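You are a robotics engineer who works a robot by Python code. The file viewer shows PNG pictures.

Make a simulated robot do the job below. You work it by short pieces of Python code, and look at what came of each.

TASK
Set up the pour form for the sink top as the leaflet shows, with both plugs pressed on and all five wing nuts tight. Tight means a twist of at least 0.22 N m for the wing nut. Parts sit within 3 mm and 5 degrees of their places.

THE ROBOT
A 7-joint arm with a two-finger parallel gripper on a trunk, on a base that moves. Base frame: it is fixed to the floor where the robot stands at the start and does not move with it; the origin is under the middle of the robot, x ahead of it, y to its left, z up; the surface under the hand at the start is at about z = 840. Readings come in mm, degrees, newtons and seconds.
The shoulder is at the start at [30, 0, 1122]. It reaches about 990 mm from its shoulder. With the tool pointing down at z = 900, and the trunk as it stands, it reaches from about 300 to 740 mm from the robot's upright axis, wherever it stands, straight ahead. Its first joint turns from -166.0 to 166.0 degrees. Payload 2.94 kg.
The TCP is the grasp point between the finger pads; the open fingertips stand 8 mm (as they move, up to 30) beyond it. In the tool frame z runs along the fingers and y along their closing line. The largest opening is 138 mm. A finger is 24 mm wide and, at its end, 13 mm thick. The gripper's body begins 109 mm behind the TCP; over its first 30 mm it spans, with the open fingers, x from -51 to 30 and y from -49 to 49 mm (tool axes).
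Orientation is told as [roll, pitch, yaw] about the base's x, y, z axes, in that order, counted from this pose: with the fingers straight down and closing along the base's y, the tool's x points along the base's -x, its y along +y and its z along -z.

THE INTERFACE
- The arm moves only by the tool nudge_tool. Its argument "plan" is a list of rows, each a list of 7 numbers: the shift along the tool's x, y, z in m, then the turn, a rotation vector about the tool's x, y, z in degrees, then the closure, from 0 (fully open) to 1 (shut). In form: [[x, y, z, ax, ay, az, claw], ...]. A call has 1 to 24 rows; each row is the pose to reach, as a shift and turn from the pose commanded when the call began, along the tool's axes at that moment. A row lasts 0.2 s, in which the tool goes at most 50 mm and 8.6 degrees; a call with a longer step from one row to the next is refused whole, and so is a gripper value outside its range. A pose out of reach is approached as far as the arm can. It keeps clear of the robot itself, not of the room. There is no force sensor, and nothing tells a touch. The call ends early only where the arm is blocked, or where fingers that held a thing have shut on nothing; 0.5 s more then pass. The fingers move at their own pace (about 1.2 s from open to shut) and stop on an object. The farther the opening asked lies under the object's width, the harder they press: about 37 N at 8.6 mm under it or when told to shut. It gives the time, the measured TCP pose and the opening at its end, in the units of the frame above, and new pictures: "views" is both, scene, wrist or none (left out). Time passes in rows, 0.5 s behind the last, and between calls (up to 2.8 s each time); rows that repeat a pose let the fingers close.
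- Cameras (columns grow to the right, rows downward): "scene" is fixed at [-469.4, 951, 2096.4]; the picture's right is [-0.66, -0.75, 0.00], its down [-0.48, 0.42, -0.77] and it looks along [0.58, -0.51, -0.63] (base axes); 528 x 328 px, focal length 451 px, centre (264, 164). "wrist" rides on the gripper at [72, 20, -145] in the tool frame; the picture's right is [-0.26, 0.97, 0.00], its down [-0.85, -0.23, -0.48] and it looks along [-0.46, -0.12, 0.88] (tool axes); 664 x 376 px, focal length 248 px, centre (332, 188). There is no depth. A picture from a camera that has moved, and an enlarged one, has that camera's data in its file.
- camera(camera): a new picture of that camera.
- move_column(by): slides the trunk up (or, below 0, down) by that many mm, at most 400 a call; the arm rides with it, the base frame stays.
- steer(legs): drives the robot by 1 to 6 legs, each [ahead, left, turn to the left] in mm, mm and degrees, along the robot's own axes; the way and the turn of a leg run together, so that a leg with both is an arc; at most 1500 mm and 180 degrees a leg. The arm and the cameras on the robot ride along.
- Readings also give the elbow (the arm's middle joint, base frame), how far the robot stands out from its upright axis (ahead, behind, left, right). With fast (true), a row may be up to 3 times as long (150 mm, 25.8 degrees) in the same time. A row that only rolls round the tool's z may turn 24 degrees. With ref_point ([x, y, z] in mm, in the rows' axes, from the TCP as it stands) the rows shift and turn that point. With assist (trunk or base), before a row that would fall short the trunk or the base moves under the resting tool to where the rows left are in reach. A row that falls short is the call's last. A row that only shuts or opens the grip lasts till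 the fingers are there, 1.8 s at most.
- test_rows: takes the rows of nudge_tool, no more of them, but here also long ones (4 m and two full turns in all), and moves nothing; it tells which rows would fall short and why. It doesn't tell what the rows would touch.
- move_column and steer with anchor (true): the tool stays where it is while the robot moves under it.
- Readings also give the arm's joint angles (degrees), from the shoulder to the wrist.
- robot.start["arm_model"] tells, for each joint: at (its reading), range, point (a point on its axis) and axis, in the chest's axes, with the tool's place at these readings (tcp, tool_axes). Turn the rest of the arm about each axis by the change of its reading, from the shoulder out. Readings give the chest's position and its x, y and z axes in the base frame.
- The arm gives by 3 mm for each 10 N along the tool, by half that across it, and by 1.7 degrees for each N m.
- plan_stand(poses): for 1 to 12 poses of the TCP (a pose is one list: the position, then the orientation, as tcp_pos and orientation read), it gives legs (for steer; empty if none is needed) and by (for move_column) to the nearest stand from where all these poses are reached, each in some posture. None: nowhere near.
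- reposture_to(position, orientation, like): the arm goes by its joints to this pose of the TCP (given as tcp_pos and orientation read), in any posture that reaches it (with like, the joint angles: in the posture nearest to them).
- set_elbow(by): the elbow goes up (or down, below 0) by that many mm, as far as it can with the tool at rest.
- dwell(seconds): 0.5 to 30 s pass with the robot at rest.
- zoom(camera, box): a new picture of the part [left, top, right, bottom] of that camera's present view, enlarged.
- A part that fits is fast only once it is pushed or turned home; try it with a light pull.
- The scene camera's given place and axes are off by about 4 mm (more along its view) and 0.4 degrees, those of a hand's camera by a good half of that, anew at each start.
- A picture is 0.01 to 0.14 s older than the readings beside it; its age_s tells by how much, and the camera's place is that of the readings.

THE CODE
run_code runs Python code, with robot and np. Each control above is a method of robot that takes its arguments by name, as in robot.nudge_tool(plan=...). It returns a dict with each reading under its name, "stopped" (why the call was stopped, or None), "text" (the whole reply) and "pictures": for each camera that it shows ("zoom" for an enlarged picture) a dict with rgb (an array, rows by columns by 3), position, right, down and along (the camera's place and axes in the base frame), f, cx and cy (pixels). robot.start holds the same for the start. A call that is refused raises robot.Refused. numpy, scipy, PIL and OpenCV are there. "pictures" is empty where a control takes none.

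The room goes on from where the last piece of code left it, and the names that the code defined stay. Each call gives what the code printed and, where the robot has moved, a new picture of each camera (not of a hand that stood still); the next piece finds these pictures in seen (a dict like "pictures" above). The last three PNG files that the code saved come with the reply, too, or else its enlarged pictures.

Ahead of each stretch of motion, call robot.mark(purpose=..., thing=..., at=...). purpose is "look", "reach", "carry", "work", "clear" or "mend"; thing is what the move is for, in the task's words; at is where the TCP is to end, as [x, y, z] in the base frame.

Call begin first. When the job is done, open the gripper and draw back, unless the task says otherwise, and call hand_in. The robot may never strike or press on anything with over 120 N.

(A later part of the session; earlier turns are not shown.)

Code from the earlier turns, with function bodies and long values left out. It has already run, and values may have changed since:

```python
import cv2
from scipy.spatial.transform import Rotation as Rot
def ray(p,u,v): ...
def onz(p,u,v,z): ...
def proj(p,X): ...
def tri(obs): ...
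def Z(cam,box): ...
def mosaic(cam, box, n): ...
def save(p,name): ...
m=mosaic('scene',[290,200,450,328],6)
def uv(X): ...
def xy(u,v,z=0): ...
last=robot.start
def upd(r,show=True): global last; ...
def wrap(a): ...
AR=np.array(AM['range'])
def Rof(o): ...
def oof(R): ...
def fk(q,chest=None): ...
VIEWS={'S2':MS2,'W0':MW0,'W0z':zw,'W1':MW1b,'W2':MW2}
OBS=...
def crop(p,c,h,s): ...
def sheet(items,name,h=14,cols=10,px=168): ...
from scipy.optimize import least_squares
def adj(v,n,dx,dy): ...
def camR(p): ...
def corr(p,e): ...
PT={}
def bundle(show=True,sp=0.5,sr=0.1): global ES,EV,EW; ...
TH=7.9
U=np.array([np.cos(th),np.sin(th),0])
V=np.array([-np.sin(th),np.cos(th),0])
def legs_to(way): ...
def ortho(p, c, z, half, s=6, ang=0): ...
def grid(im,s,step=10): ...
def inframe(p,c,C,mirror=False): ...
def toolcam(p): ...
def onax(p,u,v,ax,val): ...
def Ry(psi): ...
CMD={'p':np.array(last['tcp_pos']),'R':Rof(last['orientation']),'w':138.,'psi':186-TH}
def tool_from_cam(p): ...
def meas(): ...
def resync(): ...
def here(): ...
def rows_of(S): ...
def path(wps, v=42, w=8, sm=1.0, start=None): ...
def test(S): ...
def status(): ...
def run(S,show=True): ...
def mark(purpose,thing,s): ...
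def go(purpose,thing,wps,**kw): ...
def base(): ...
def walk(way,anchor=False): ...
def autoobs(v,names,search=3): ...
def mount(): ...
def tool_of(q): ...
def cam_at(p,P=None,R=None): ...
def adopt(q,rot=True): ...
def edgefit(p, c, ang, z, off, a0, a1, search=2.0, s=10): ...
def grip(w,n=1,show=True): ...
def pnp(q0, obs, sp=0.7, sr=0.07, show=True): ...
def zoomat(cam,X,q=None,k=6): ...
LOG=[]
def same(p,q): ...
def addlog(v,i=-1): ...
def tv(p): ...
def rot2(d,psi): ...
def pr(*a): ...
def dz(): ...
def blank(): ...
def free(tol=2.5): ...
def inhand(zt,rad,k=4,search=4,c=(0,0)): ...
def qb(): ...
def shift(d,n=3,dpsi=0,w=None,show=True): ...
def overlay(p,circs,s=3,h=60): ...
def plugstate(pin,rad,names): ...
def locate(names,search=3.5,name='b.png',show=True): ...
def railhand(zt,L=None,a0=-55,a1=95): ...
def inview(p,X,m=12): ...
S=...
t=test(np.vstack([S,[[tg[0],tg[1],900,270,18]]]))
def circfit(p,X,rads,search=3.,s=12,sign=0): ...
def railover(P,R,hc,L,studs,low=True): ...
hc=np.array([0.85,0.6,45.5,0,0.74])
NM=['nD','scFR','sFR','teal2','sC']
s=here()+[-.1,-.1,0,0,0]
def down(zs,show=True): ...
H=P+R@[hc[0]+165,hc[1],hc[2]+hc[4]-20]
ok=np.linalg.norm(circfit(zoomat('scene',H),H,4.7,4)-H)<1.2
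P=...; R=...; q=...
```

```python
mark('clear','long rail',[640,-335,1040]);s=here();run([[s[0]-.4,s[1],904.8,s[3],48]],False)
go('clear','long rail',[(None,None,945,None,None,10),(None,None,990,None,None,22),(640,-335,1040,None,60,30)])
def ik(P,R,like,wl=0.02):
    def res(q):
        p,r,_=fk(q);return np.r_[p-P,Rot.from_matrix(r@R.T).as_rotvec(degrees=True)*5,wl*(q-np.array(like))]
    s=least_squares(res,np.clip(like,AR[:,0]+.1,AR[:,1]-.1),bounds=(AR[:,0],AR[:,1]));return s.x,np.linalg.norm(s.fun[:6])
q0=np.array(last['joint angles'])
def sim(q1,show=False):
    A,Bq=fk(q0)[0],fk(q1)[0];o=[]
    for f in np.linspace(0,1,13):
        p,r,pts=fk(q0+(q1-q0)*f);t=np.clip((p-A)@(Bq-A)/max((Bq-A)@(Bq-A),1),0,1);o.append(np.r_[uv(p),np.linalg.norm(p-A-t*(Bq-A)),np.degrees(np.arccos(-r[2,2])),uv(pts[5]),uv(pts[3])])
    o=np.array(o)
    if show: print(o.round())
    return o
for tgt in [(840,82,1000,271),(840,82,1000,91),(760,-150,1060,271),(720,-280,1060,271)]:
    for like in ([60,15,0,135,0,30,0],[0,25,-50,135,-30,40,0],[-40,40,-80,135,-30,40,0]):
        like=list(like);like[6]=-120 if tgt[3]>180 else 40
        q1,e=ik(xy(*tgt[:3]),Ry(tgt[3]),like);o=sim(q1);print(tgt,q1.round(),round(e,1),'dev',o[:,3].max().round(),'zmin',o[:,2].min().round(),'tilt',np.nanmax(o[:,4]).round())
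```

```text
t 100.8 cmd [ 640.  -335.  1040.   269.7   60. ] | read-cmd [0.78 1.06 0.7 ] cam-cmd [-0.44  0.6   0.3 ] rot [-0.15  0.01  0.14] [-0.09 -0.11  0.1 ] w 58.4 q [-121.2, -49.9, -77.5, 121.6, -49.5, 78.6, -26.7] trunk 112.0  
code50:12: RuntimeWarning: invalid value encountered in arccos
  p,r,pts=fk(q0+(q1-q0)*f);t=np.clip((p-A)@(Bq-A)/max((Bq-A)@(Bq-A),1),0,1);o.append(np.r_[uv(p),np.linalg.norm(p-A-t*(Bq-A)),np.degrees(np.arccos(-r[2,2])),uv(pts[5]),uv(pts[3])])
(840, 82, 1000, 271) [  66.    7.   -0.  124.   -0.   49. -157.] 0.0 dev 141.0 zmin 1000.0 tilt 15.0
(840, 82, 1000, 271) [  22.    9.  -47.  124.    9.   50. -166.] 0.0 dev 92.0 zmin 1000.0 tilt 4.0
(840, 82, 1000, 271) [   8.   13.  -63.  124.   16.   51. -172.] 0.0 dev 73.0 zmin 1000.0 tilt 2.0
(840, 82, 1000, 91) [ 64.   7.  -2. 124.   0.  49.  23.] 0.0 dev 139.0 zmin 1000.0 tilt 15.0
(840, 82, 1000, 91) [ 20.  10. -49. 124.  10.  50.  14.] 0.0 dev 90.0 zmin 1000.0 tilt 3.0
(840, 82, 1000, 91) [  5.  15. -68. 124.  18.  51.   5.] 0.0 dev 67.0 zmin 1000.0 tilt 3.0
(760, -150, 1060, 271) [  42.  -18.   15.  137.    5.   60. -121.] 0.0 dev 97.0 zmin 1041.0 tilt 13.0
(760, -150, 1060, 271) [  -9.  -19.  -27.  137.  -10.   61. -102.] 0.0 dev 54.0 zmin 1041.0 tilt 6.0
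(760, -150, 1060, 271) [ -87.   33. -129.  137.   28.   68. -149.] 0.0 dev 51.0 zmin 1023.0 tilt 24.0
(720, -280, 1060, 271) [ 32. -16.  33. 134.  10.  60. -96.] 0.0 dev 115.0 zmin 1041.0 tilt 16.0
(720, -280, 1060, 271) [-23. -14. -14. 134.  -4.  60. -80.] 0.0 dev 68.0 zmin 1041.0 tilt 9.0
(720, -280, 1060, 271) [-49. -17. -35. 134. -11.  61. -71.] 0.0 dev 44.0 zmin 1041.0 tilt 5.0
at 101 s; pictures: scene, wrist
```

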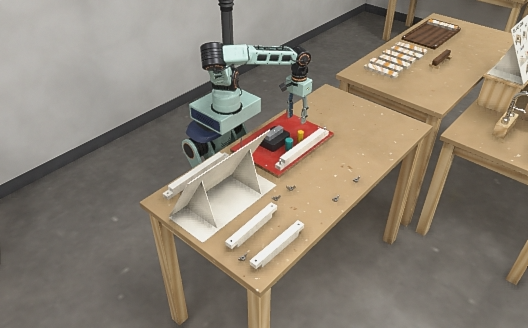

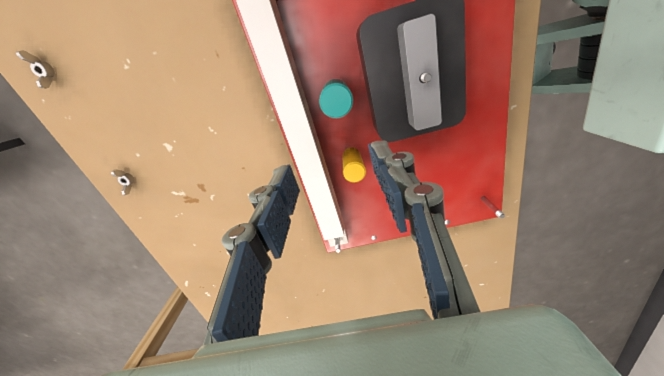

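```python
a,b=uv(PT['rF1']),uv(PT['rF2']);c=(a+b)/2;psi=np.degrees(np.arctan2(*(b-a)[[1,0]]))%360;pr(c,psi,np.linalg.norm(a-b))
for like in ([66,7,0,124,0,49,-157],[40,7,-26,124,0,49,-160]):
    q1,e=ik(xy(c[0],c[1],1020),Ry(psi),like);print(q1);o=sim(q1,True)
```

```text
[840.    82.8  860.01] 270.9525658599308 329.98753068407086
[  65.9    4.9    0.   122.7   -0.    52.5 -156.9]
[[ 639. -333. 1041.    0.    0.  639. -333. 1313.  819.  -34. 1360.]
 [ 632. -280. 1076.   48.    4.  651. -274. 1347.  890.  -18. 1383.]
 [ 635. -232. 1106.   84.    8.  672. -228. 1375.  957.  -25. 1404.]
 [ 644. -189. 1129.  111.   11.  694. -196. 1396. 1013.  -50. 1423.]
 [ 657. -151. 1144.  128.   13.  713. -173. 1409. 1054.  -89. 1440.]
 [ 671. -117. 1151.  136.   14.  726. -155. 1415. 1075. -134. 1454.]
 [ 686.  -86. 1151.  137.   15.  733. -136. 1414. 1078. -178. 1465.]
 [ 702.  -55. 1142.  130.   14.  736. -112. 1406. 1066. -214. 1474.]
 [ 721.  -24. 1126.  117.   13.  740.  -81. 1391. 1042. -237. 1480.]
 [ 744.    7. 1104.   96.   11.  748.  -43. 1372. 1014. -246. 1483.]
 [ 771.   36. 1078.   69.    8.  767.   -1. 1348.  987. -239. 1484.]
 [ 804.   62. 1050.   37.    4.  797.   43. 1321.  968. -219. 1482.]
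 [ 840.   83. 1020.    0.   nan  840.   83. 1292.  961. -190. 1478.]]
[  40.7    5.4  -26.4  122.6    3.    52.6 -159.9]
[[ 639. -333. 1041.    0.    0.  639. -333. 1313.  819.  -34. 1360.]
 [ 635. -284. 1067.   38.    3.  646. -279. 1338.  881.  -22. 1382.]
 [ 637. -239. 1088.   67.    5.  659. -234. 1359.  940.  -26. 1403.]
 [ 645. -197. 1105.   88.    6.  676. -198. 1375.  990.  -46. 1422.]
 [ 656. -160. 1116.  102.    8.  692. -168. 1386. 1028.  -77. 1438.]
 [ 670. -126. 1122.  110.    8.  706. -142. 1391. 1051. -115. 1452.]
 [ 684.  -93. 1123.  112.    9.  717. -118. 1391. 1060. -153. 1463.]
 [ 700.  -62. 1117.  109.    8.  727.  -91. 1386. 1054. -187. 1472.]
 [ 719.  -30. 1106.   99.    8.  738.  -61. 1376. 1038. -213. 1479.]
 [ 742.    1. 1091.   84.    6.  752.  -28. 1361. 1014. -227. 1482.]
 [ 769.   31. 1071.   63.    5.  772.    9. 1342.  989. -229. 1483.]
 [ 802.   59. 1047.   35.    3.  801.   47. 1318.  965. -218. 1482.]
 [ 840.   83. 1020.    0.   nan  840.   83. 1292.  949. -195. 1478.]]
at 101 s; pictures: none, as the robot has not moved
```

```python
q1,e=ik(xy(c[0],c[1],1030),Ry(psi),[60,5,-6,123,0,52,-157])
mark('reach','long rail',[c[0],c[1],886])
r=upd(robot.reposture_to(position=[float(a) for a in xy(c[0],c[1],1030)],orientation=[0,0,float(wrap(psi+TH))],like=[float(a) for a in q1]));resync();status()
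q=locate(['rF2','sFL','sC','sNL','scFL','teal2'],4);adopt(q)
S=path([(c[0],c[1],930,psi,None)],v=22);t=test(np.vstack([S,[[c[0],c[1],886,psi,60]]]))
if 'every row' in t['text']:
    run(S);q=locate(['sFL','sC','sNL','scFL','scNL'],4);P,R=tool_of(q);pr(uv(P),oof(R)-[0,0,TH])
    p,e=railhand(P[2]-880.2,149)
```

```text
Traceback (most recent call last):
  File "code52", line 4, in <module>
    r=upd(robot.reposture_to(position=[float(a) for a in xy(c[0],c[1],1030)],orientation=[0,0,float(wrap(psi+TH))],like=[float(a) for a in q1]));resync();status()
          ~~~~~~~~~~~~~~~~~~^^^^^^^^^^^^^^^^^^^^^^^^^^^^^^^^^^^^^^^^^^^^^^^^^^^^^^^^^^^^^^^^^^^^^^^^^^^^^^^^^^^^^^^^^^^^^^^^^^^^^^^^^^^^^^^^^^^
Refused: it found no way there; nothing moved
at 101 s; pictures: scene, wrist
```

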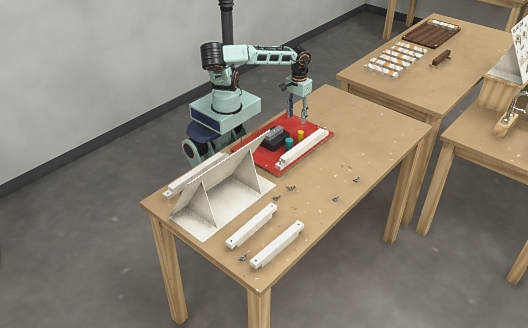

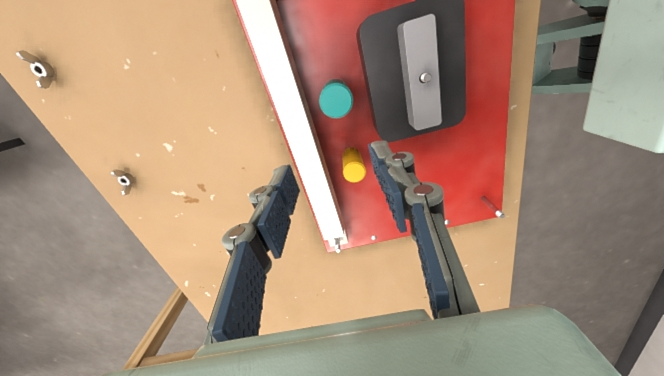

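```python
done=False
for like in ([40,7,-26,124,0,49,-160],[30,7,-37,124,0,49,-160],[20,7,-47,124,0,49,-163],[8,10,-60,124,10,50,-168]):
    q1,e=ik(xy(c[0],c[1],1030),Ry(psi),like);print(q1)
    try:
        r=upd(robot.reposture_to(position=[float(a) for a in xy(c[0],c[1],1030)],orientation=[0,0,float(wrap(psi+TH))],like=[float(a) for a in q1]));done=True;break
    except robot.Refused as ex: print(ex)
if done:
    resync();status()
    q=locate(['rF2','sFL','sC','sNL','scFL','teal2'],4);adopt(q)
    S=path([(c[0],c[1],930,psi,None)],v=22);t=test(np.vstack([S,[[c[0],c[1],886,psi,60]]]))
    if 'every row' in t['text']:
        run(S);q=locate(['sFL','sC','sNL','scFL','scNL'],4);P,R=tool_of(q);pr(uv(P),oof(R)-[0,0,TH])
        p,e=railhand(P[2]-880.2,149)
```

```text
[  40.5    4.4  -26.4  121.8    2.4   54.3 -159.3]
t 106.8 tcp [820.2, 197.9, 1029.5] [0.0, -0.2, -81.2] w 58.4 q [38.9, 4.6, -28.0, 121.5, 2.7, 54.6, -159.5] base [1044.9, -110.2, -172.0] trunk [-342.0, 112.0] STOP: None
t 106.8 cmd [ 839.42   82.2  1029.66  270.9    60.  ] | read-cmd [ 0.2   1.09 -0.16] cam-cmd [-0.2  -1.09  0.16] rot [ 0.02  0.04 -0.  ] [-0.02 -0.04  0.  ] w 58.4 q [38.9, 4.6, -28.0, 121.5, 2.7, 54.6, -159.5] trunk 112.0  
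['rF2', 'sFL', 'scFL'] pnp resid [0.6 1.3 1.8]
true-cmd [-0.55 -1.26  0.38] [ 0.    0.09 -0.01]
test: every row is in reach
t 108.4 cmd [840.    82.8  930.   270.95  60.  ] | read-cmd [1.32 3.28 0.4 ] cam-cmd [-0.46  0.97 -2.04] rot [-0.12  0.04  0.03] [-0.18 -0.13 -0.05] w 58.4 q [43.2, 16.7, -25.5, 127.6, 11.6, 38.0, -168.0] trunk 112.0  
['scFL'] pnp resid [0.2]
[839.67  83.02 928.78] [ -0.06  -0.17 -89.  ]
edges [(-15.08, 0.01, 1.0), (15.71, -0.02, 0.59), (146.76, -90.22, 0.86)]
at 108 s; pictures: scene, wrist, b.png
```

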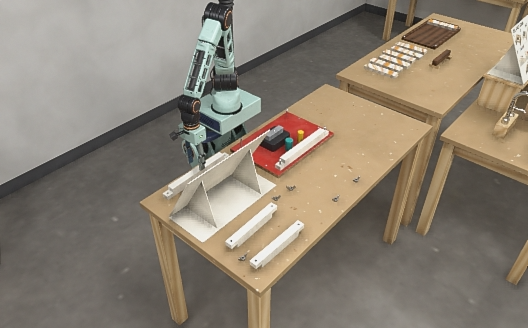

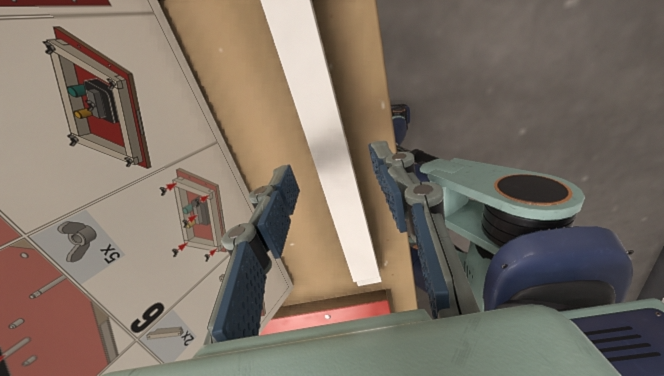

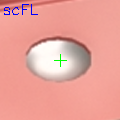

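```python
adopt(q)
go('reach','long rail',[(c[0]-.3,c[1],886,psi,None)],v=10,sm=.7)
if free(3):
    grip(18);P,R=meas();pr(uv(P),oof(R)-[0,0,TH])
    HH=[R.T@(PT[n]-[0,0,20]-CMD['p']) for n in ('rF1','rF2')];pr(HH)
    p,e=railhand(5.9,None,-55,95)
    cF=uv((PT['sFL']+PT['sFR'])/2);pr(cF)
    S=path([(None,None,1000,None,None,22),(835,0,1025,270,None,30),(735,-170,1030,270,None,30),(735,cF[1],1030,270,None,30)]);print(S[::2])
    t=test(S)
blank()
```

```text
true-cmd [-0.33  0.22 -1.22] [-0.18  0.04  0.05]
t 110.2 cmd [839.7   82.8  886.   270.95  60.  ] | read-cmd [1.69 2.36 0.7 ] cam-cmd [ 0.53  0.97 -0.11] rot [ 0.39 -0.03  0.02] [ 0.43 -0.14  0.05] w 58.4 q [54.1, 21.3, -13.1, 129.4, 8.8, 29.8, -165.0] trunk 112.0  
t 111.2 cmd [839.7   82.8  886.   270.95  18.  ] | read-cmd [1.78 2.25 0.7 ] cam-cmd [ 0.56  0.95 -0.19] rot [0.38 0.02 0.02] [ 0.43 -0.14  0.05] w 30.1 q [54.2, 21.3, -13.0, 129.4, 8.9, 29.8, -165.1] trunk 112.0  
[840.87  84.4  886.26] [  0.12   0.39 -89.01]
[array([164.67,   0.3 ,  47.11]), array([-165.31,    0.11,   44.87])]
edges [(-14.02, -0.12, 0.97), (15.5, -0.03, 0.46)]
[ 830.74 -344.37  908.08]
[[ 839.7   82.8  891.1  271.    18. ]
 [ 839.7   82.8  925.2  271.    18. ]
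 [ 839.7   82.7  968.9  271.    18. ]
 [ 838.6   63.2 1003.5  270.7   18. ]
 [ 833.     9.8 1020.7  270.2   18. ]
 [ 809.7  -43.  1026.3  270.    18. ]
 [ 779.5  -94.4 1027.8  270.    18. ]
 [ 749.9 -145.9 1029.3  270.    18. ]
 [ 735.4 -201.6 1030.   270.    18. ]
 [ 735.  -261.1 1030.   270.    18. ]
 [ 735.  -318.9 1030.   270.    18. ]
 [ 735.  -344.4 1030.   270.    18. ]]
test: every row is in reach
at 111 s; pictures: scene, wrist, z.png
```

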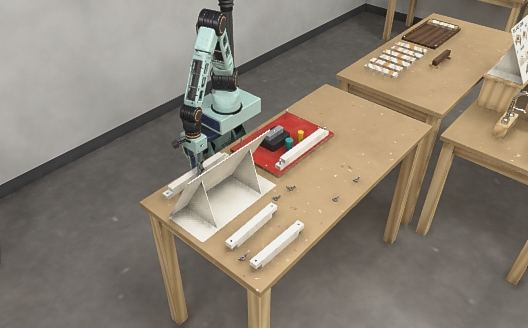

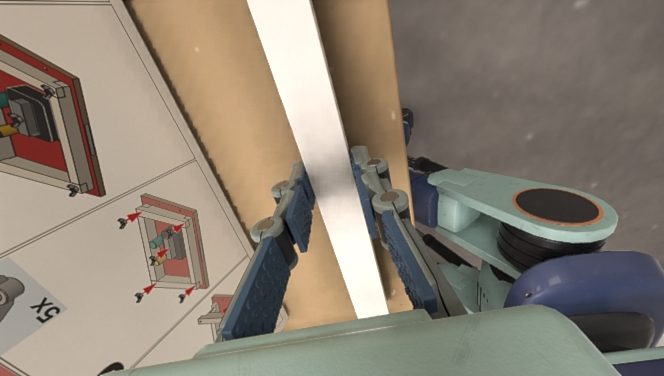

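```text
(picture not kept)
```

```python
mark('carry','long rail',[cF[0],cF[1],905]);run(S)
walk([(1013,0,180)],anchor=True)
q=locate(['nD','scNR','scFR','sFR','sNR','teal2','yel2'],4);adopt(q)
hc=np.array([-0.3,0.6,46,0,1.1]);tg=cF[:2]-rot2([-hc[0],hc[1]],270)
S=path([(tg[0]-10,tg[1],1025,270,None,28),(tg[0],tg[1],990,270,None,20),(tg[0],tg[1],961,270,None,9)])
t=test(np.vstack([S,[[tg[0],tg[1],900,270,18]]]))
if 'every row' in t['text']:
    run(S);NM=['scFR','sNR','teal2','yel2','sC','scNR']
    q=locate(NM,4);P,R=tool_of(q);pr(uv(P),oof(R)-[0,0,TH]);print('elbow',uv(np.array(last['elbow'])))
    p,e=railhand(hc[2]-40,None,-55,95);railover(P,R,hc,165,['sFL','sFR'])
```

```text
t 117.5 cmd [ 735.   -344.37 1030.    270.     18.  ] | read-cmd [ 2.86  1.4  -1.7 ] cam-cmd [-0.07 -1.15 -1.28] rot [ 0.05 -0.09 -0.05] [ 0.11 -0.09 -0.1 ] w 30.1 q [71.0, -47.1, 65.0, 137.2, 43.7, 73.2, -120.9] trunk 112.0  
base [1015.1 -244.5  180.1] None ['cut short: leg 1']
t 118.2 cmd [ 736.55 -343.33 1028.01  269.89   18.  ] | read-cmd [ 1.03  0.5  -0.31] cam-cmd [-1.03 -0.5   0.31] rot [-0.02  0.05 -0.01] [ 0.02 -0.05  0.01] w 30.1 q [70.7, -47.2, 65.0, 137.1, 43.8, 73.4, -120.6] trunk 112.0  
['nD', 'teal2'] pnp resid [0.1 0.4]
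true-cmd [-0.16 -0.19  0.15] [-0.01  0.04  0.01]
test: would fall short: row 5, 6, 7, 8, 9, 10, 11, 12 (row 5: joint 4 at its end (1 is at the shoulder); short by 18.0 mm and 0.0 degrees; the last pose is in reach with the trunk moved by -150.0 mm; with assist the robot looks for a place from which the rows are in reach)
at 118 s; pictures: scene, wrist, b.png
```

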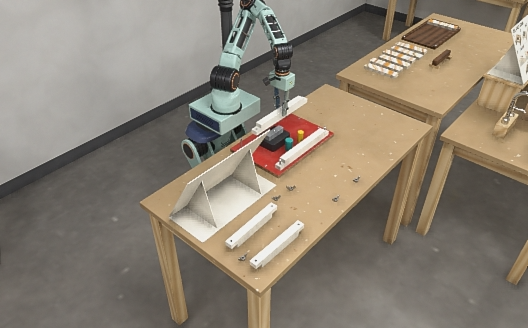

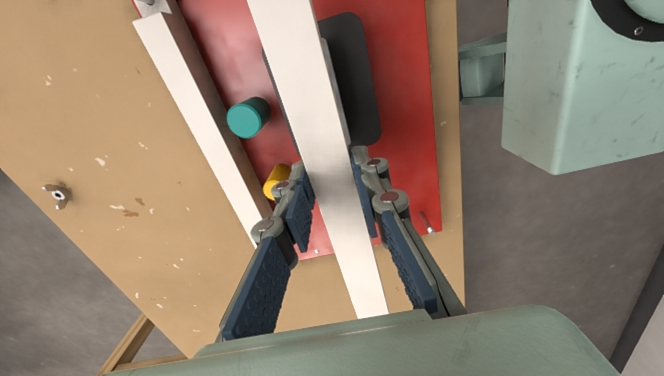

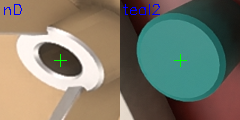

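```python
print(last['text'])
b0=base();s=here()
for st in [(1110,-244),(1110,-200),(1110,-150),(1130,-150),(1013,0)]:
    d=np.array(st)-b0[:2];t2=tg-d
    S=path([(t2[0],t2[1],1010,270,None,28),(t2[0],t2[1],900,270,None,20)]);print(st,end=' ');test(S)
```

```text
t: 118.2
tcp_pos: [777.7, -238.2, 1027.7]
orientation: [0.1, 0.1, -82.2]
grip_width: 30.1
joint angles: [70.7, -47.2, 65.0, 137.1, 43.8, 73.4, -120.6]
elbow: [1102.2, -349.8, 1377.2]
trunk travel left (down, up): [-342.0, 112.0]
robot x, y, heading: [1039.1, -102.7, -172.0]
stands out: [330.0, 283.0, 326.0, 283.0]
chest position: [1042.4, -104.2, 1121.9]
chest axes: [[-0.9907, -0.1358, -0.0002], [0.1358, -0.9907, -0.0001], [-0.0001, -0.0001, 1.0]]
cut short: leg 1
(1110, -244) test: every row is in reach
(1110, -200) test: every row is in reach
(1110, -150) test: every row is in reach
(1130, -150) test: every row is in reach
(1013, 0) test: would fall short: row 5, 6, 7, 8, 9, 10, 11, 12, 13, 14, 15, 16, 17, 18 (row 5: the arm would meet the robot's body; short by 8.0 mm and 0.0 degrees; another posture of the arm reaches the last pose; with assist the robot looks for a place from which the rows are in reach)
at 118 s; pictures: scene, wrist
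```

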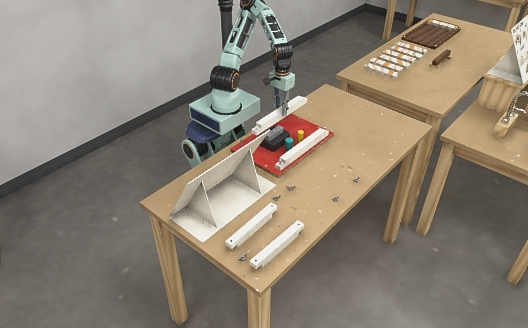

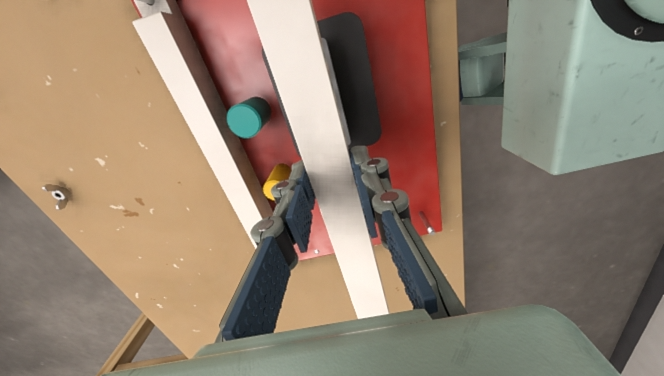

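```python
mark('carry','long rail',[cF[0],cF[1],905])
walk([(1125,-230,180)])
q=locate(['nD','sC','sNR','teal2','yel2','sNL'],4,None);adopt(q)
S=path([(tg[0],tg[1],990,270,None,20),(tg[0],tg[1],961,270,None,9)])
t=test(np.vstack([S,[[tg[0],tg[1],900,270,18]]]))
if 'every row' in t['text']:
    run(S);NM=['scFR','sNR','teal2','yel2','sC','scNR']
    q=locate(NM,4);P,R=tool_of(q);pr(uv(P),oof(R)-[0,0,TH]);print('elbow',uv(np.array(last['elbow'])))
    p,e=railhand(hc[2]-40,None,-55,95);railover(P,R,hc,165,['sFL','sFR'])
```

```text
base [1129.2 -232.9  179.8] None []
t 120.4 cmd [ 845.7  -328.98 1027.99  269.93   18.  ] | read-cmd [0.52 0.76 0.31] cam-cmd [-0.52 -0.76 -0.31] rot [0.02 0.08 0.03] [-0.02 -0.08 -0.03] w 30.1 q [76.0, -55.9, 64.2, 137.0, 48.8, 80.6, -127.5] trunk 112.0  
['nD', 'sC', 'teal2', 'yel2', 'sNL'] pnp resid [0.6 2.7 4.1 2.6 0.8]
true-cmd [ 0.26 -0.46 -0.77] [0.1  0.11 0.  ]
test: every row is in reach
t 122.8 cmd [ 830.14 -344.07  961.    270.     18.  ] | read-cmd [ 0.56 -0.68  0.1 ] cam-cmd [-0.31 -0.59  0.71] rot [-0.15  0.08 -0.12] [-0.1  -0.01 -0.1 ] w 30.1 q [80.7, -56.7, 78.5, 139.3, 59.5, 72.2, -128.6] trunk 112.0  
['scFR', 'teal2', 'yel2', 'sC'] pnp resid [1.2 1.4 2.3 2.2]
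[ 829.06 -345.55  960.56] [  0.07  -0.25 -90.12]
elbow [1111.7 -532.1 1324.4]
edges [(-14.07, -0.12, 0.94), (15.5, -0.06, 0.86)]
sFL hole-stud [-0.77 -1.61  4.67]
   scene hole - model [ 0.48 -0.13  0.  ]
sFR hole-stud [-1.3  -1.76  8.29]
   scene hole - model [0.56 0.06 0.  ]
at 123 s; pictures: scene, wrist, b.png, a.png
```

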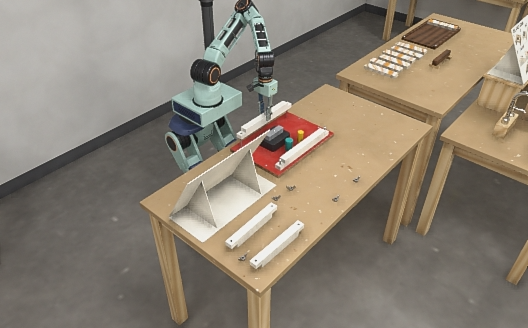

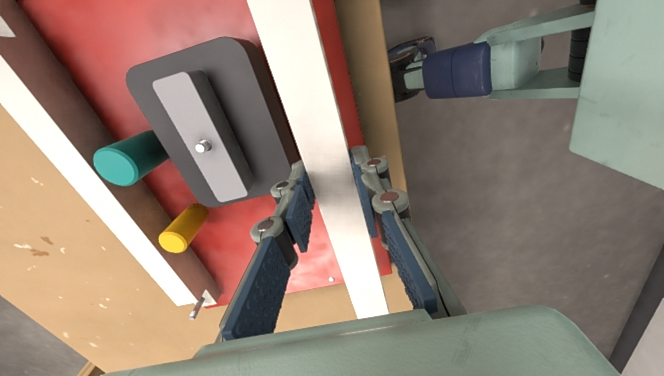

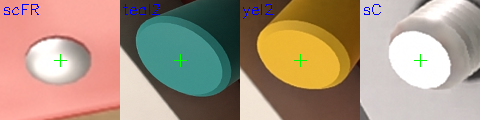

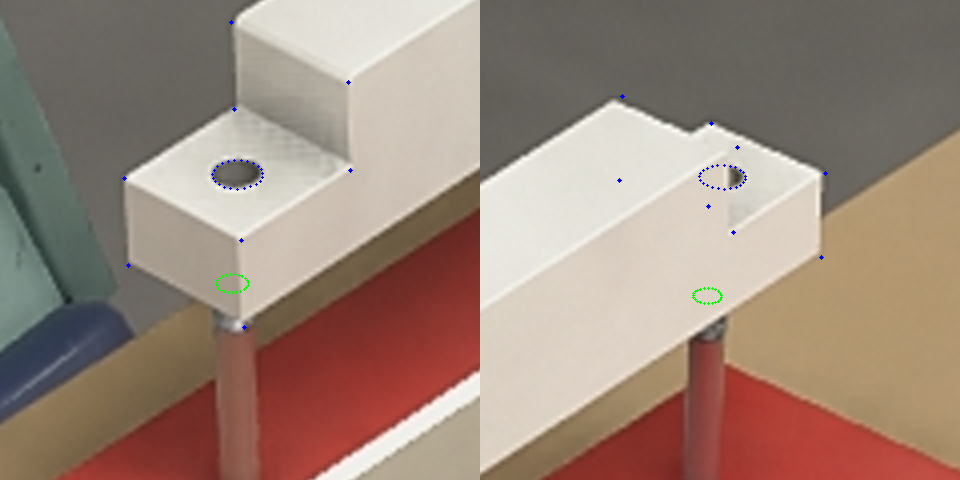

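```python
hc[1]=0.7
adopt(q,False);shift([0.7,1.7,-3.3],3,0.12)
q=locate(NM,4,None);P,R=tool_of(q);pr(uv(P),oof(R)-[0,0,TH]);railover(P,R,hc,165,['sFL','sFR'])
```

```text
true-cmd [-1.09 -1.48 -0.44] [-0.24 -0.1  -0.12]
t 123.9 cmd [ 829.76 -343.85  957.26  270.12   18.  ] | read-cmd [1.78 0.8  2.34] cam-cmd [-0.62  0.64  0.44] rot [-0.14  0.13 -0.21] [-0.1  -0.01 -0.22] w 30.1 q [81.0, -56.6, 78.9, 139.7, 59.8, 71.6, -129.0] trunk 112.0  
['scFR', 'teal2', 'yel2', 'sC'] pnp resid [1.7 1.3 1.8 1.5]
[ 829.45 -343.85  957.46] [  0.09  -0.3  -90.15]
sFL hole-stud [-0.17  0.05  1.42]
   scene hole - model [0.81 0.09 0.  ]
sFR hole-stud [-0.87 -0.1   5.35]
   scene hole - model [0.58 0.11 0.  ]
at 124 s; pictures: scene, wrist, a.png
```

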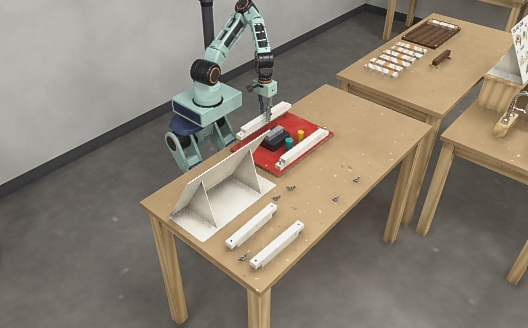

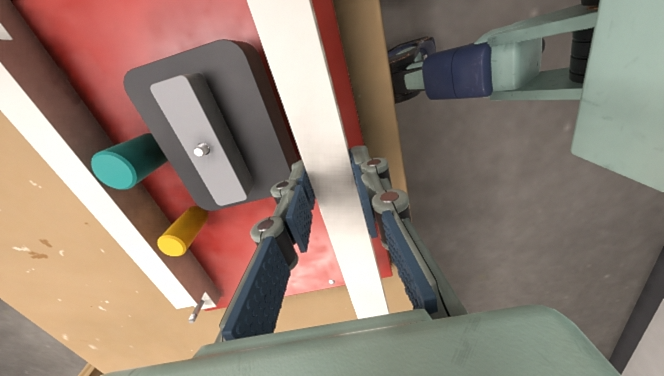

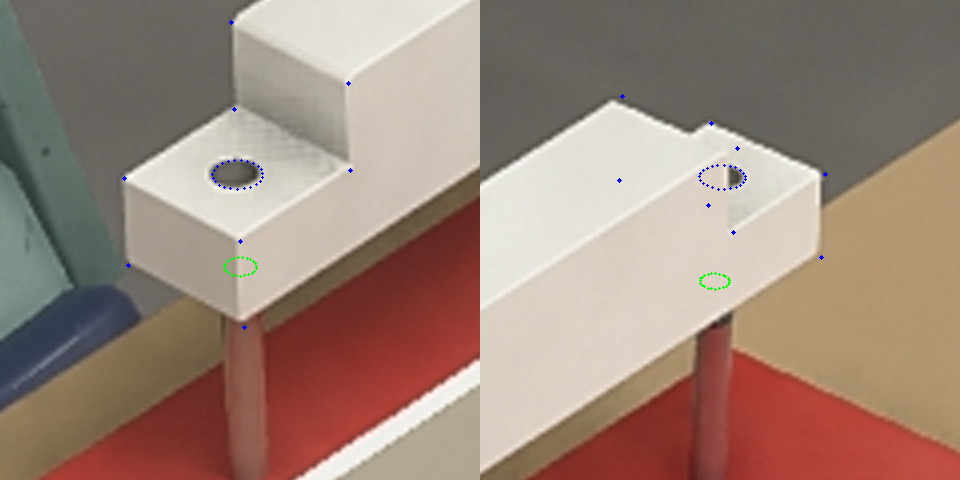

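```python
adopt(q,False);s=here()+[.1,0,0,0.05,0]
down((956.5,955,953.5,952,950.5,949,947))
q=locate(NM,4,None);P,R=tool_of(q);pr(uv(P),oof(R)-[0,0,TH]);railover(P,R,hc,165,['sFL','sFR'])
H=P+R@[hc[0]+165,hc[1],hc[2]+hc[4]-20];ok=np.linalg.norm(circfit(zoomat('scene',H),H,4.7,4)-H)<1.5
if P[2]<948 and ok and abs(oof(R)[1])<.6:
    go('carry','long rail',[(None,None,913,None,None,8),(None,None,903.8,None,None,4)],sm=.5)
    q=locate(NM,4,None);P,R=tool_of(q);pr(uv(P),oof(R)-[0,0,TH]);railover(P,R,hc,165,['sFL','sFR'])
```

```text
true-cmd [-0.3 -0.   0.2] [-0.28 -0.13 -0.27]
t 125.5 cmd [ 829.55 -343.85  947.    270.17   18.  ] | read-cmd [2.7  0.81 1.8 ] cam-cmd [ 0.56  0.33 -0.14] rot [-0.12  0.01 -0.26] [-0.1  -0.01 -0.07] w 30.1 q [81.7, -57.2, 80.8, 140.3, 61.7, 70.7, -130.0] trunk 112.0  
['scFR', 'teal2', 'yel2', 'sC'] pnp resid [1.4 1.2 1.7 1.9]
[ 829.83 -344.17  947.02] [  0.16  -0.28 -90.09]
sFL hole-stud [ 0.1  -0.25 -8.96]
   scene hole - model [ 0.63 -0.08  0.  ]
sFR hole-stud [-0.27 -0.4  -5.14]
   scene hole - model [ 0.51 -0.06  0.  ]
t 127.4 cmd [ 829.55 -343.85  903.8   270.17   18.  ] | read-cmd [1.45 1.99 2.3 ] cam-cmd [-0.13 -0.12  2.58] rot [ 0.41  0.02 -0.26] [ 0.41 -0.04 -0.27] w 30.1 q [85.2, -58.8, 89.6, 142.0, 68.8, 65.9, -132.8] trunk 112.0  
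['teal2', 'yel2', 'sC'] pnp resid [0.8 0.8 0.6]
[ 829.05 -343.77  904.47] [  0.1    0.45 -90.06]
sFL hole-stud [ -0.8    0.75 -49.41]
   scene hole - model [ 1.59 -0.07  0.  ]
sFR hole-stud [ -1.03   0.57 -49.8 ]
   scene hole - model [ 1.15 -1.21  0.  ]
at 127 s; pictures: scene, wrist, a.png
```

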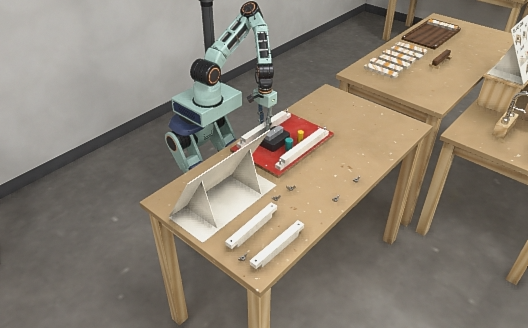

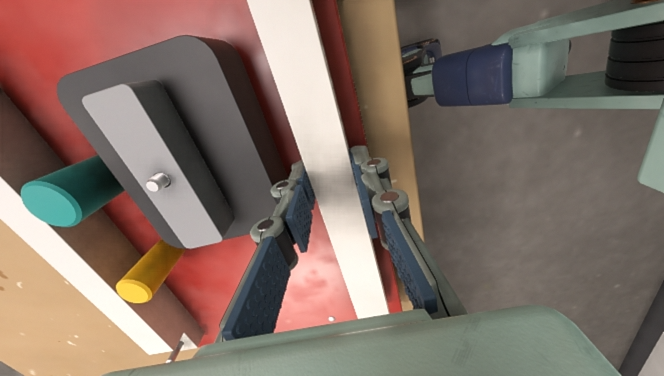

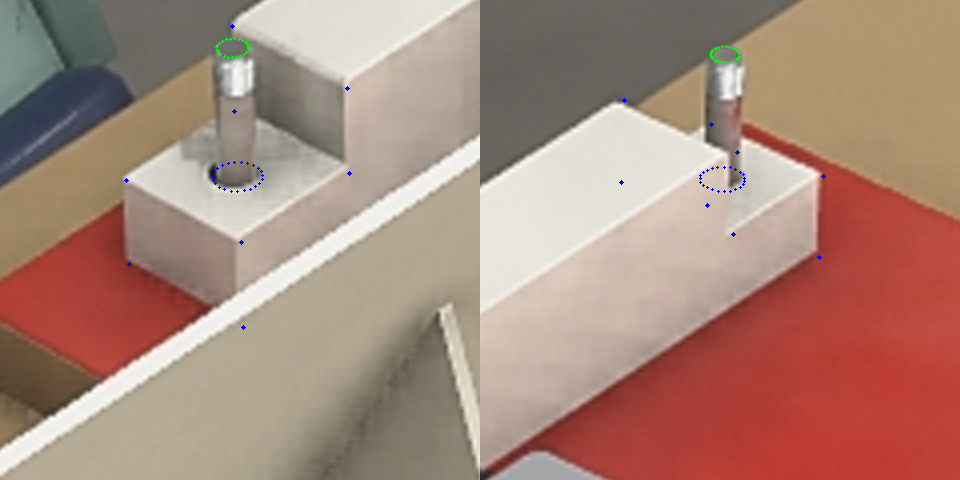

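```python
mark('clear','long rail',[800,-340,1030]);s=here();run([[s[0],s[1],905,s[3],44]],False)
go('clear','long rail',[(None,None,945,None,None,10),(None,None,985,None,None,22),(800,-340,1030,None,60,30)])
q0=np.array(last['joint angles'])
for tgt in [(575,-200,1200,271.5),(575,-75,1220,271.5)]:
    for like in ([0,30,0,70,0,80,-90],[15,30,20,70,-10,80,-90]):
        q1,e=ik(xy(*tgt[:3]),Ry(tgt[3]),like);print(tgt,q1);o=sim(q1);print(o[::2].round())
```

```text
t 130.9 cmd [ 800.   -340.   1030.    270.17   60.  ] | read-cmd [1.88 1.47 1.5 ] cam-cmd [1.01 0.41 1.83] rot [-0.09  0.05 -0.31] [-0.09 -0.11 -0.27] w 60.6 q [83.2, -54.0, 70.8, 129.6, 50.9, 80.2, -125.7] trunk 112.0  
(575, -200, 1200, 271.5) [  3.   23.4  -0.5  66.7   0.2  89.9 -95.1]
[[ 801. -336. 1032.    0.    0.  801. -336. 1304. 1100. -518. 1342.]
 [ 781. -370. 1140.   99.    9.  813. -342. 1408. 1148. -452. 1405.]
 [ 766. -360. 1229.  161.   16.  817. -305. 1490. 1160. -371. 1450.]
 [ 737. -318. 1280.  176.   19.  791. -247. 1537. 1135. -293. 1476.]
 [ 689. -267. 1286.  143.   18.  734. -196. 1544. 1078. -236. 1483.]
 [ 631. -225. 1252.   77.   12.  656. -176. 1519. 1002. -210. 1470.]
 [ 575. -200. 1200.    0.   nan  575. -200. 1472.  924. -222. 1439.]]
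(575, -200, 1200, 271.5) [ 16.2  24.3  20.   66.7  -8.1  90.3 -89.6]
[[ 801. -336. 1032.    0.    0.  801. -336. 1304. 1100. -518. 1342.]
 [ 784. -366. 1125.   86.    6.  804. -346. 1396. 1138. -454. 1404.]
 [ 768. -359. 1206.  143.   10.  801. -322. 1474. 1147. -377. 1449.]
 [ 739. -324. 1259.  161.   13.  777. -276. 1524. 1124. -300. 1476.]
 [ 693. -277. 1274.  138.   13.  726. -228. 1539. 1073. -238. 1482.]
 [ 635. -232. 1251.   79.    8.  655. -198. 1520. 1002. -200. 1469.]
 [ 575. -200. 1200.    0.   nan  575. -200. 1472.  925. -193. 1437.]]
(575, -75, 1220, 271.5) [  15.1   28.5   -2.6   55.5    1.2   96.  -108.9]
[[ 801. -336. 1032.    0.    0.  801. -336. 1304. 1100. -518. 1342.]
 [ 772. -363. 1151.  112.   10.  807. -332. 1419. 1139. -449. 1408.]
 [ 751. -338. 1251.  181.   18.  809. -280. 1510. 1145. -366. 1454.]
 [ 720. -274. 1308.  195.   21.  786. -200. 1561. 1118. -284. 1479.]
 [ 675. -195. 1313.  156.   20.  733. -124. 1569. 1061. -219. 1481.]
 [ 623. -124. 1276.   82.   13.  659.  -76. 1541.  985. -181. 1461.]
 [ 575.  -75. 1220.    0.   nan  575.  -75. 1492.  904. -177. 1422.]]
(575, -75, 1220, 271.5) [  26.3   29.2   17.7   55.5   -8.6   96.3 -103.3]
[[ 801. -336. 1032.    0.    0.  801. -336. 1304. 1100. -518. 1342.]
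 [ 776. -361. 1137.   99.    7.  798. -338. 1407. 1131. -451. 1407.]
 [ 754. -340. 1228.  164.   12.  793. -300. 1495. 1135. -371. 1454.]
 [ 723. -284. 1288.  183.   15.  770. -233. 1551. 1110. -289. 1479.]
 [ 678. -209. 1303.  154.   14.  723. -159. 1567. 1058. -219. 1481.]
 [ 625. -135. 1276.   87.    9.  654. -101. 1545.  988. -171. 1461.]
 [ 575.  -75. 1220.    0.   nan  575.  -75. 1492.  911. -150. 1420.]]
at 131 s; pictures: scene, wrist
```

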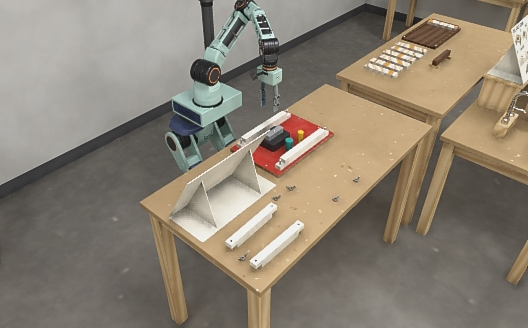

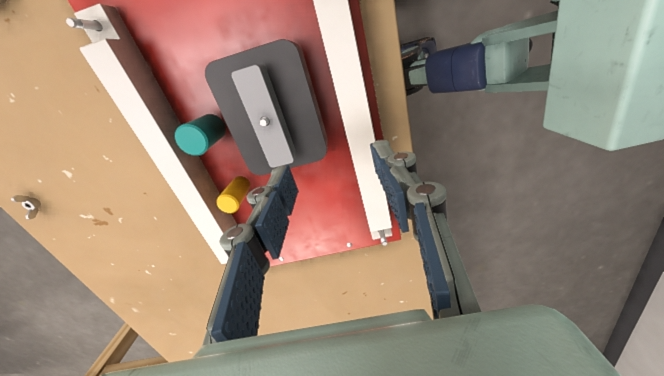

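```python
print('pole',onz(corr(m,ES),557,470,978))
POLE=np.array([-80,130.])
def jac(q,ch=None):
    p0,r0,_=fk(q,ch);J=np.zeros((6,7))
    for i in range(7):
        d=q.copy();d[i]+=.01;p,r,_=fk(d,ch);J[:,i]=np.r_[p-p0,Rot.from_matrix(r@r0.T).as_rotvec(degrees=True)*5]/.01
    return J,p0,r0
def simrows(S,q,ch=None):
    q=np.array(q,float);out=[]
    for s in S:
        for k_ in (.25,.34,.5,1,1):
            J,p,r=jac(q,ch);q=q+k_*np.linalg.pinv(J)@np.r_[xy(*s[:3])-p,Rot.from_matrix(Ry(s[3])@r.T).as_rotvec(degrees=True)*5]
        out.append(q)
    return np.array(out)
CH0=(np.zeros(3),np.eye(3))
def headgap(qa,qb_): return min(np.linalg.norm(fk(qa+(qb_-qa)*f,CH0)[2][3][:2]-POLE) for f in np.linspace(0,1,15))
qs=np.array(last['joint angles'])
for mid in [(650,-300,1050),(560,-280,1050),(480,-280,1050)]:
    S=path([(*mid,271,None)]);q0=simrows(S,qs)[-1];print(mid,q0)
    for tgt in [(520,-200,1200,271.5),(575,-100,1200,271.5)]:
        for like in ([0,30,0,70,0,80,-90],[-30,45,-50,70,30,80,-100],[-50,55,-80,70,50,90,-110],[25,35,30,70,-20,80,-90]):
            q1,e=ik(xy(*tgt[:3]),Ry(tgt[3]),like);o=sim(q1);print('  ',tgt,q1.round(),'dev',o[:,3].max().round(),'zmin',o[:,2].min().round(),'head',round(headgap(q0,q1)))
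```

```text
pole [-74.8 126.  978. ]
(650, -300, 1050) [ 113.7  -52.2   88.7  102.9   52.7   83.1 -125.9]
   (520, -200, 1200, 271.5) [  3.  35.  -0.  48.   0.  97. -95.] dev 266.0 zmin 1050.0 head 108
   (520, -200, 1200, 271.5) [ -18.   41.  -49.   48.   30.  101. -109.] dev 293.0 zmin 1050.0 head 101
   (520, -200, 1200, 271.5) [ -24.   50.  -77.   48.   51.  107. -117.] dev 306.0 zmin 1050.0 head 101
   (520, -200, 1200, 271.5) [ 17.  38.  31.  48. -19.  98. -86.] dev 249.0 zmin 1050.0 head 121
   (575, -100, 1200, 271.5) [  12.   26.   -3.   62.    1.   91. -106.] dev 247.0 zmin 1050.0 head 108
   (575, -100, 1200, 271.5) [ -15.   34.  -52.   62.   26.   95. -122.] dev 275.0 zmin 1050.0 head 92
   (575, -100, 1200, 271.5) [ -23.   45.  -79.   62.   45.  103. -132.] dev 283.0 zmin 1050.0 head 99
   (575, -100, 1200, 271.5) [ 32.  29.  31.  62. -14.  93. -97.] dev 220.0 zmin 1050.0 head 126
(560, -280, 1050) [ 130.9  -56.6   97.2   83.1   56.    87.8 -122.4]
   (520, -200, 1200, 271.5) [  3.  35.  -0.  48.   0.  97. -95.] dev 316.0 zmin 1050.0 head 122
   (520, -200, 1200, 271.5) [ -18.   41.  -49.   48.   30.  101. -109.] dev 355.0 zmin 1050.0 head 112
   (520, -200, 1200, 271.5) [ -24.   50.  -77.   48.   51.  107. -117.] dev 377.0 zmin 1050.0 head 114
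   (520, -200, 1200, 271.5) [ 17.  38.  31.  48. -19.  98. -86.] dev 292.0 zmin 1050.0 head 135
   (575, -100, 1200, 271.5) [  12.   26.   -3.   62.    1.   91. -106.] dev 299.0 zmin 1050.0 head 120
   (575, -100, 1200, 271.5) [ -15.   34.  -52.   62.   26.   95. -122.] dev 335.0 zmin 1050.0 head 107
   (575, -100, 1200, 271.5) [ -23.   45.  -79.   62.   45.  103. -132.] dev 342.0 zmin 1050.0 head 109
   (575, -100, 1200, 271.5) [ 32.  29.  31.  62. -14.  93. -97.] dev 266.0 zmin 1050.0 head 140
(480, -280, 1050) [ 145.6  -62.6  102.8   58.9   60.2   94.  -113.6]
   (520, -200, 1200, 271.5) [  3.  35.  -0.  48.   0.  97. -95.] dev 390.0 zmin 1050.0 head 130
   (520, -200, 1200, 271.5) [ -18.   41.  -49.   48.   30.  101. -109.] dev 435.0 zmin 1050.0 head 117
   (520, -200, 1200, 271.5) [ -24.   50.  -77.   48.   51.  107. -117.] dev 460.0 zmin 1050.0 head 123
   (520, -200, 1200, 271.5) [ 17.  38.  31.  48. -19.  98. -86.] dev 359.0 zmin 1050.0 head 145
   (575, -100, 1200, 271.5) [  12.   26.   -3.   62.    1.   91. -106.] dev 366.0 zmin 1050.0 head 124
   (575, -100, 1200, 271.5) [ -15.   34.  -52.   62.   26.   95. -122.] dev 418.0 zmin 1050.0 head 108
   (575, -100, 1200, 271.5) [ -23.   45.  -79.   62.   45.  103. -132.] dev 429.0 zmin 1050.0 head 117
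   (575, -100, 1200, 271.5) [ 32.  29.  31.  62. -14.  93. -97.] dev 325.0 zmin 1050.0 head 145
at 131 s; pictures: none, as the robot has not moved
```

```python
POLE=np.array([-75,126.])
import warnings;warnings.filterwarnings('ignore')
for mid in [(760,-100,1210),(720,-80,1210),(760,-20,1210),(800,-60,1210)]:
    S=path([(*mid,271,None)]);q0=simrows(S,qs)[-1];print(mid,q0)
    for tgt in [(mid[0]-40,mid[1],1210,271.5),(640,-75,1210,271.5),(575,-75,1210,271.5)]:
        for like in ([20,20,0,70,0,80,-100],[45,20,30,70,-10,80,-100],[80,25,60,70,-20,80,-90]):
            q1,e=ik(xy(*tgt[:3]),Ry(tgt[3]),like);o=sim(q1);print('  ',tgt,q1.round(),'dev',o[:,3].max().round(),'zmin',o[:,2].min().round(),'head',round(headgap(q0,q1)))
```

```text
(760, -100, 1210) [ 117.   -27.4   69.8   99.4   25.6   90.7 -140.3]
   (720, -100, 1210, 271.5) [  20.    2.    1.   93.   -0.   85. -111.] dev 60.0 zmin 1210.0 head 124
   (720, -100, 1210, 271.5) [  47.    3.   29.   93.   -1.   85. -109.] dev 43.0 zmin 1210.0 head 140
   (720, -100, 1210, 271.5) [  83.    6.   69.   93.   -5.   85. -105.] dev 16.0 zmin 1210.0 head 164
   (640, -75, 1210, 271.5) [  20.   16.    2.   75.   -1.   88. -110.] dev 85.0 zmin 1210.0 head 141
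   (640, -75, 1210, 271.5) [  42.   18.   32.   75.  -10.   89. -103.] dev 70.0 zmin 1210.0 head 153
   (640, -75, 1210, 271.5) [ 61.  27.  64.  75. -24.  92. -92.] dev 52.0 zmin 1210.0 head 164
   (575, -75, 1210, 271.5) [  18.   28.    3.   58.   -1.   94. -107.] dev 114.0 zmin 1210.0 head 150
   (575, -75, 1210, 271.5) [ 33.  30.  30.  58. -15.  95. -99.] dev 102.0 zmin 1210.0 head 157
   (575, -75, 1210, 271.5) [ 45.  37.  58.  58. -31.  99. -91.] dev 89.0 zmin 1210.0 head 163
(720, -80, 1210) [ 132.4  -29.3   82.4   91.6   29.1   92.3 -140.9]
   (680, -80, 1210, 271.5) [  21.   10.    1.   84.   -0.   86. -111.] dev 100.0 zmin 1210.0 head 142
   (680, -80, 1210, 271.5) [  46.   11.   32.   84.   -6.   86. -106.] dev 80.0 zmin 1210.0 head 157
   (680, -80, 1210, 271.5) [ 72.  19.  69.  84. -18.  89. -96.] dev 57.0 zmin 1210.0 head 176
   (640, -75, 1210, 271.5) [  20.   16.    2.   75.   -1.   88. -110.] dev 113.0 zmin 1210.0 head 150
   (640, -75, 1210, 271.5) [  42.   18.   32.   75.  -10.   89. -103.] dev 96.0 zmin 1210.0 head 162
   (640, -75, 1210, 271.5) [ 61.  27.  64.  75. -24.  92. -92.] dev 78.0 zmin 1210.0 head 175
   (575, -75, 1210, 271.5) [  18.   28.    3.   58.   -1.   94. -107.] dev 143.0 zmin 1210.0 head 160
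   (575, -75, 1210, 271.5) [ 33.  30.  30.  58. -15.  95. -99.] dev 131.0 zmin 1210.0 head 167
   (575, -75, 1210, 271.5) [ 45.  37.  58.  58. -31.  99. -91.] dev 119.0 zmin 1210.0 head 174
(760, -20, 1210) [ 138.   -22.9   84.4   93.1   22.7   89.3 -145.5]
   (720, -20, 1210, 271.5) [  26.    8.   -3.   87.    0.   86. -121.] dev 77.0 zmin 1210.0 head 157
   (720, -20, 1210, 271.5) [  53.    9.   27.   87.   -4.   86. -117.] dev 62.0 zmin 1210.0 head 169
   (720, -20, 1210, 271.5) [  85.   17.   70.   87.  -15.   88. -107.] dev 41.0 zmin 1210.0 head 186
   (640, -75, 1210, 271.5) [  20.   16.    2.   75.   -1.   88. -110.] dev 93.0 zmin 1210.0 head 165
   (640, -75, 1210, 271.5) [  42.   18.   32.   75.  -10.   89. -103.] dev 81.0 zmin 1210.0 head 174
   (640, -75, 1210, 271.5) [ 61.  27.  64.  75. -24.  92. -92.] dev 69.0 zmin 1210.0 head 184
   (575, -75, 1210, 271.5) [  18.   28.    3.   58.   -1.   94. -107.] dev 121.0 zmin 1210.0 head 173
   (575, -75, 1210, 271.5) [ 33.  30.  30.  58. -15.  95. -99.] dev 113.0 zmin 1210.0 head 178
   (575, -75, 1210, 271.5) [ 45.  37.  58.  58. -31.  99. -91.] dev 106.0 zmin 1210.0 head 184
(800, -60, 1210) [ 114.   -22.9   63.4  102.4   20.3   88.5 -144.3]
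   (760, -60, 1210, 271.5) [  23.   -1.   -4.   97.   -0.   84. -118.] dev 40.0 zmin 1210.0 head 128
   (760, -60, 1210, 271.5) [  51.   -1.   23.   97.    0.   84. -119.] dev 27.0 zmin 1210.0 head 141
   (760, -60, 1210, 271.5) [  82.   -2.   54.   97.    1.   84. -120.] dev 11.0 zmin 1210.0 head 159
   (640, -75, 1210, 271.5) [  20.   16.    2.   75.   -1.   88. -110.] dev 64.0 zmin 1210.0 head 148
   (640, -75, 1210, 271.5) [  42.   18.   32.   75.  -10.   89. -103.] dev 52.0 zmin 1210.0 head 157
   (640, -75, 1210, 271.5) [ 61.  27.  64.  75. -24.  92. -92.] dev 35.0 zmin 1210.0 head 165
   (575, -75, 1210, 271.5) [  18.   28.    3.   58.   -1.   94. -107.] dev 90.0 zmin 1210.0 head 154
   (575, -75, 1210, 271.5) [ 33.  30.  30.  58. -15.  95. -99.] dev 81.0 zmin 1210.0 head 159
   (575, -75, 1210, 271.5) [ 45.  37.  58.  58. -31.  99. -91.] dev 69.0 zmin 1210.0 head 165
at 131 s; pictures: none, as the robot has not moved
```

```python
a,b=uv(PT['u1a']),uv(PT['u1b']);c=(a+b)/2;psi=np.degrees(np.arctan2(*(b-a)[[1,0]]))%360;pr(c,psi,np.linalg.norm(a-b))
S=path([(750,-40,1220,psi,None)]);t=test(S);done=False
if 'every row' in t['text']:
    mark('reach','short rail',[c[0],c[1],886]);run(S);q0=np.array(last['joint angles'])
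    for like in ([18,28,3,58,0,94,-107],[26,29,17,58,-8,94,-103],[33,30,30,58,-15,95,-99]):
        q1,e=ik(xy(580,-72,1220),Ry(psi),like);o=sim(q1);print(q1,o[:,3].max(),headgap(q0,q1))
        try:
            r=upd(robot.reposture_to(position=[float(a) for a in xy(580,-72,1220)],orientation=[0,0,float(wrap(psi+TH))],like=[float(a) for a in q1]));done=True;break
        except robot.Refused as ex: print(ex)
if done:
    resync();walk([(1013,0,180)]);print('elbow',uv(np.array(last['elbow'])))
```

```text
[457.16 156.98 880.19] 271.4602834871355 230.05220892807537
test: every row is in reach
t 133.6 cmd [ 750.    -40.   1220.    271.46   60.  ] | read-cmd [1.5  3.36 0.5 ] cam-cmd [1.48 1.19 1.14] rot [-0.03  0.03 -0.1 ] [ 0.1   0.02 -0.06] w 60.6 q [136.0, -23.5, 83.7, 91.1, 23.2, 91.5, -143.8] trunk 112.0  
[  18.5   28.     2.5   56.4   -1.2   95.7 -108. ] 121.0032321240216 171.08795899837
t 138.2 tcp [584.6, 8.4, 1220.0] [-0.3, 0.0, -80.7] w 60.6 q [19.2, 27.8, 3.7, 56.7, -1.7, 95.4, -107.5] base [1149.1, -74.4, -172.4] trunk [-342.0, 112.0] STOP: None
base [1012.6   -2.7  180.3] None []
t 141.1 cmd [ 460.62  154.89 1220.33  271.64   60.  ] | read-cmd [1.5  1.08 0.67] cam-cmd [-1.5  -1.08 -0.67] rot [-0.03  0.05  0.04] [ 0.03 -0.05 -0.04] w 60.6 q [19.2, 27.7, 3.8, 56.8, -1.7, 95.3, -107.6] trunk 112.0  
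elbow [ 791.8   59.8 1424.5]
at 141 s; pictures: scene, wrist
```

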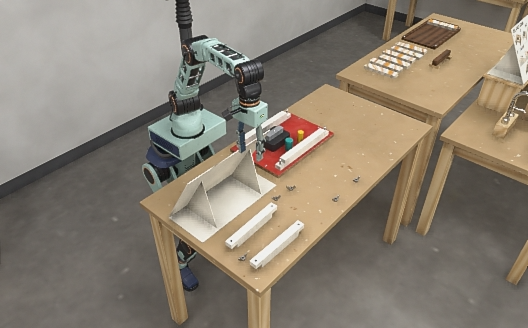

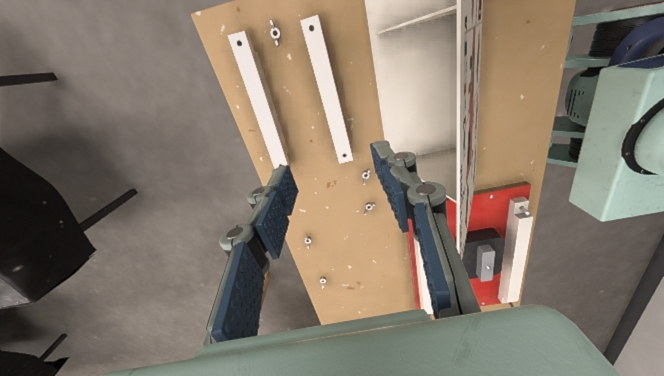

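```python
LEAF=np.array([xy(590+151*f,v,1107-265*f) for v in np.linspace(-96,326,44) for f in np.linspace(0,1,20)])
def leafgap(S):
    Q=simrows(S,last['joint angles']);ga=gh=1e9;f=np.linspace(0,1,20)[:,None]
    for q_ in Q:
        p,r,pts=fk(q_);A=np.vstack([pts[1]+(pts[3]-pts[1])*f,pts[3]+(pts[5]-pts[3])*f]);Hh=np.vstack([pts[5]+(p-pts[5])*f,p+r@[50,14,-155]])
        ga=min(ga,np.linalg.norm(A[:,None]-LEAF,axis=2).min());gh=min(gh,np.linalg.norm(Hh[:,None]-LEAF,axis=2).min())
    print('leaflet gap arm axis',round(ga),'hand axis',round(gh),'q end',Q[-1].round());return ga,gh
def okpath(S,extra=None):
    S2=S if extra is None else np.vstack([S,extra]);ga,gh=leafgap(S2);return 'every row' in test(S2)['text'] and ga>75 and gh>75
q=locate(['u1a','u1b','u2a','nE','nA','nB'],4,None);adopt(q)
S=path([(c[0]-8,c[1],1000,psi,None,35),(c[0],c[1],930,psi,None,18)])
if okpath(S,[[c[0],c[1],886,psi,60]]):
    run(S);NM=['u1b','u2b','nB','nA','nC']
    q=locate(NM,4);P,R=tool_of(q);pr(uv(P),oof(R)-[0,0,TH]);print('elbow',uv(np.array(last['elbow'])))
    save(cv2.resize(Z('scene',[150,60,350,260])['rgb'],None,fx=1.5,fy=1.5),'a.png')
```

```text
['u1a', 'u1b', 'u2a', 'nE', 'nA', 'nB'] pnp resid [0.6 0.4 0.1 0.6 0.3 0.2]
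true-cmd [ 0.3  -1.03 -0.22] [-0.02 -0.05  0.04]
leaflet gap arm axis 121 hand axis 122 q end [  19.   42.    3.   90.   -3.   48. -107.]
test: every row is in reach
t 144.2 cmd [457.16 156.98 930.   271.46  60.  ] | read-cmd [2.09 1.5  0.8 ] cam-cmd [ 0.34 -0.02 -1.2 ] rot [-0.13  0.24  0.24] [-0.03  0.2   0.14] w 60.6 q [20.2, 37.8, 4.1, 89.4, -3.1, 52.8, -106.6] trunk 112.0  
['u1b'] pnp resid [0.1]
[457.84 156.72 928.99] [ -0.25  -0.1  -88.29]
elbow [ 747.5   81.4 1385.9]
at 144 s; pictures: scene, wrist, b.png, a.png
```

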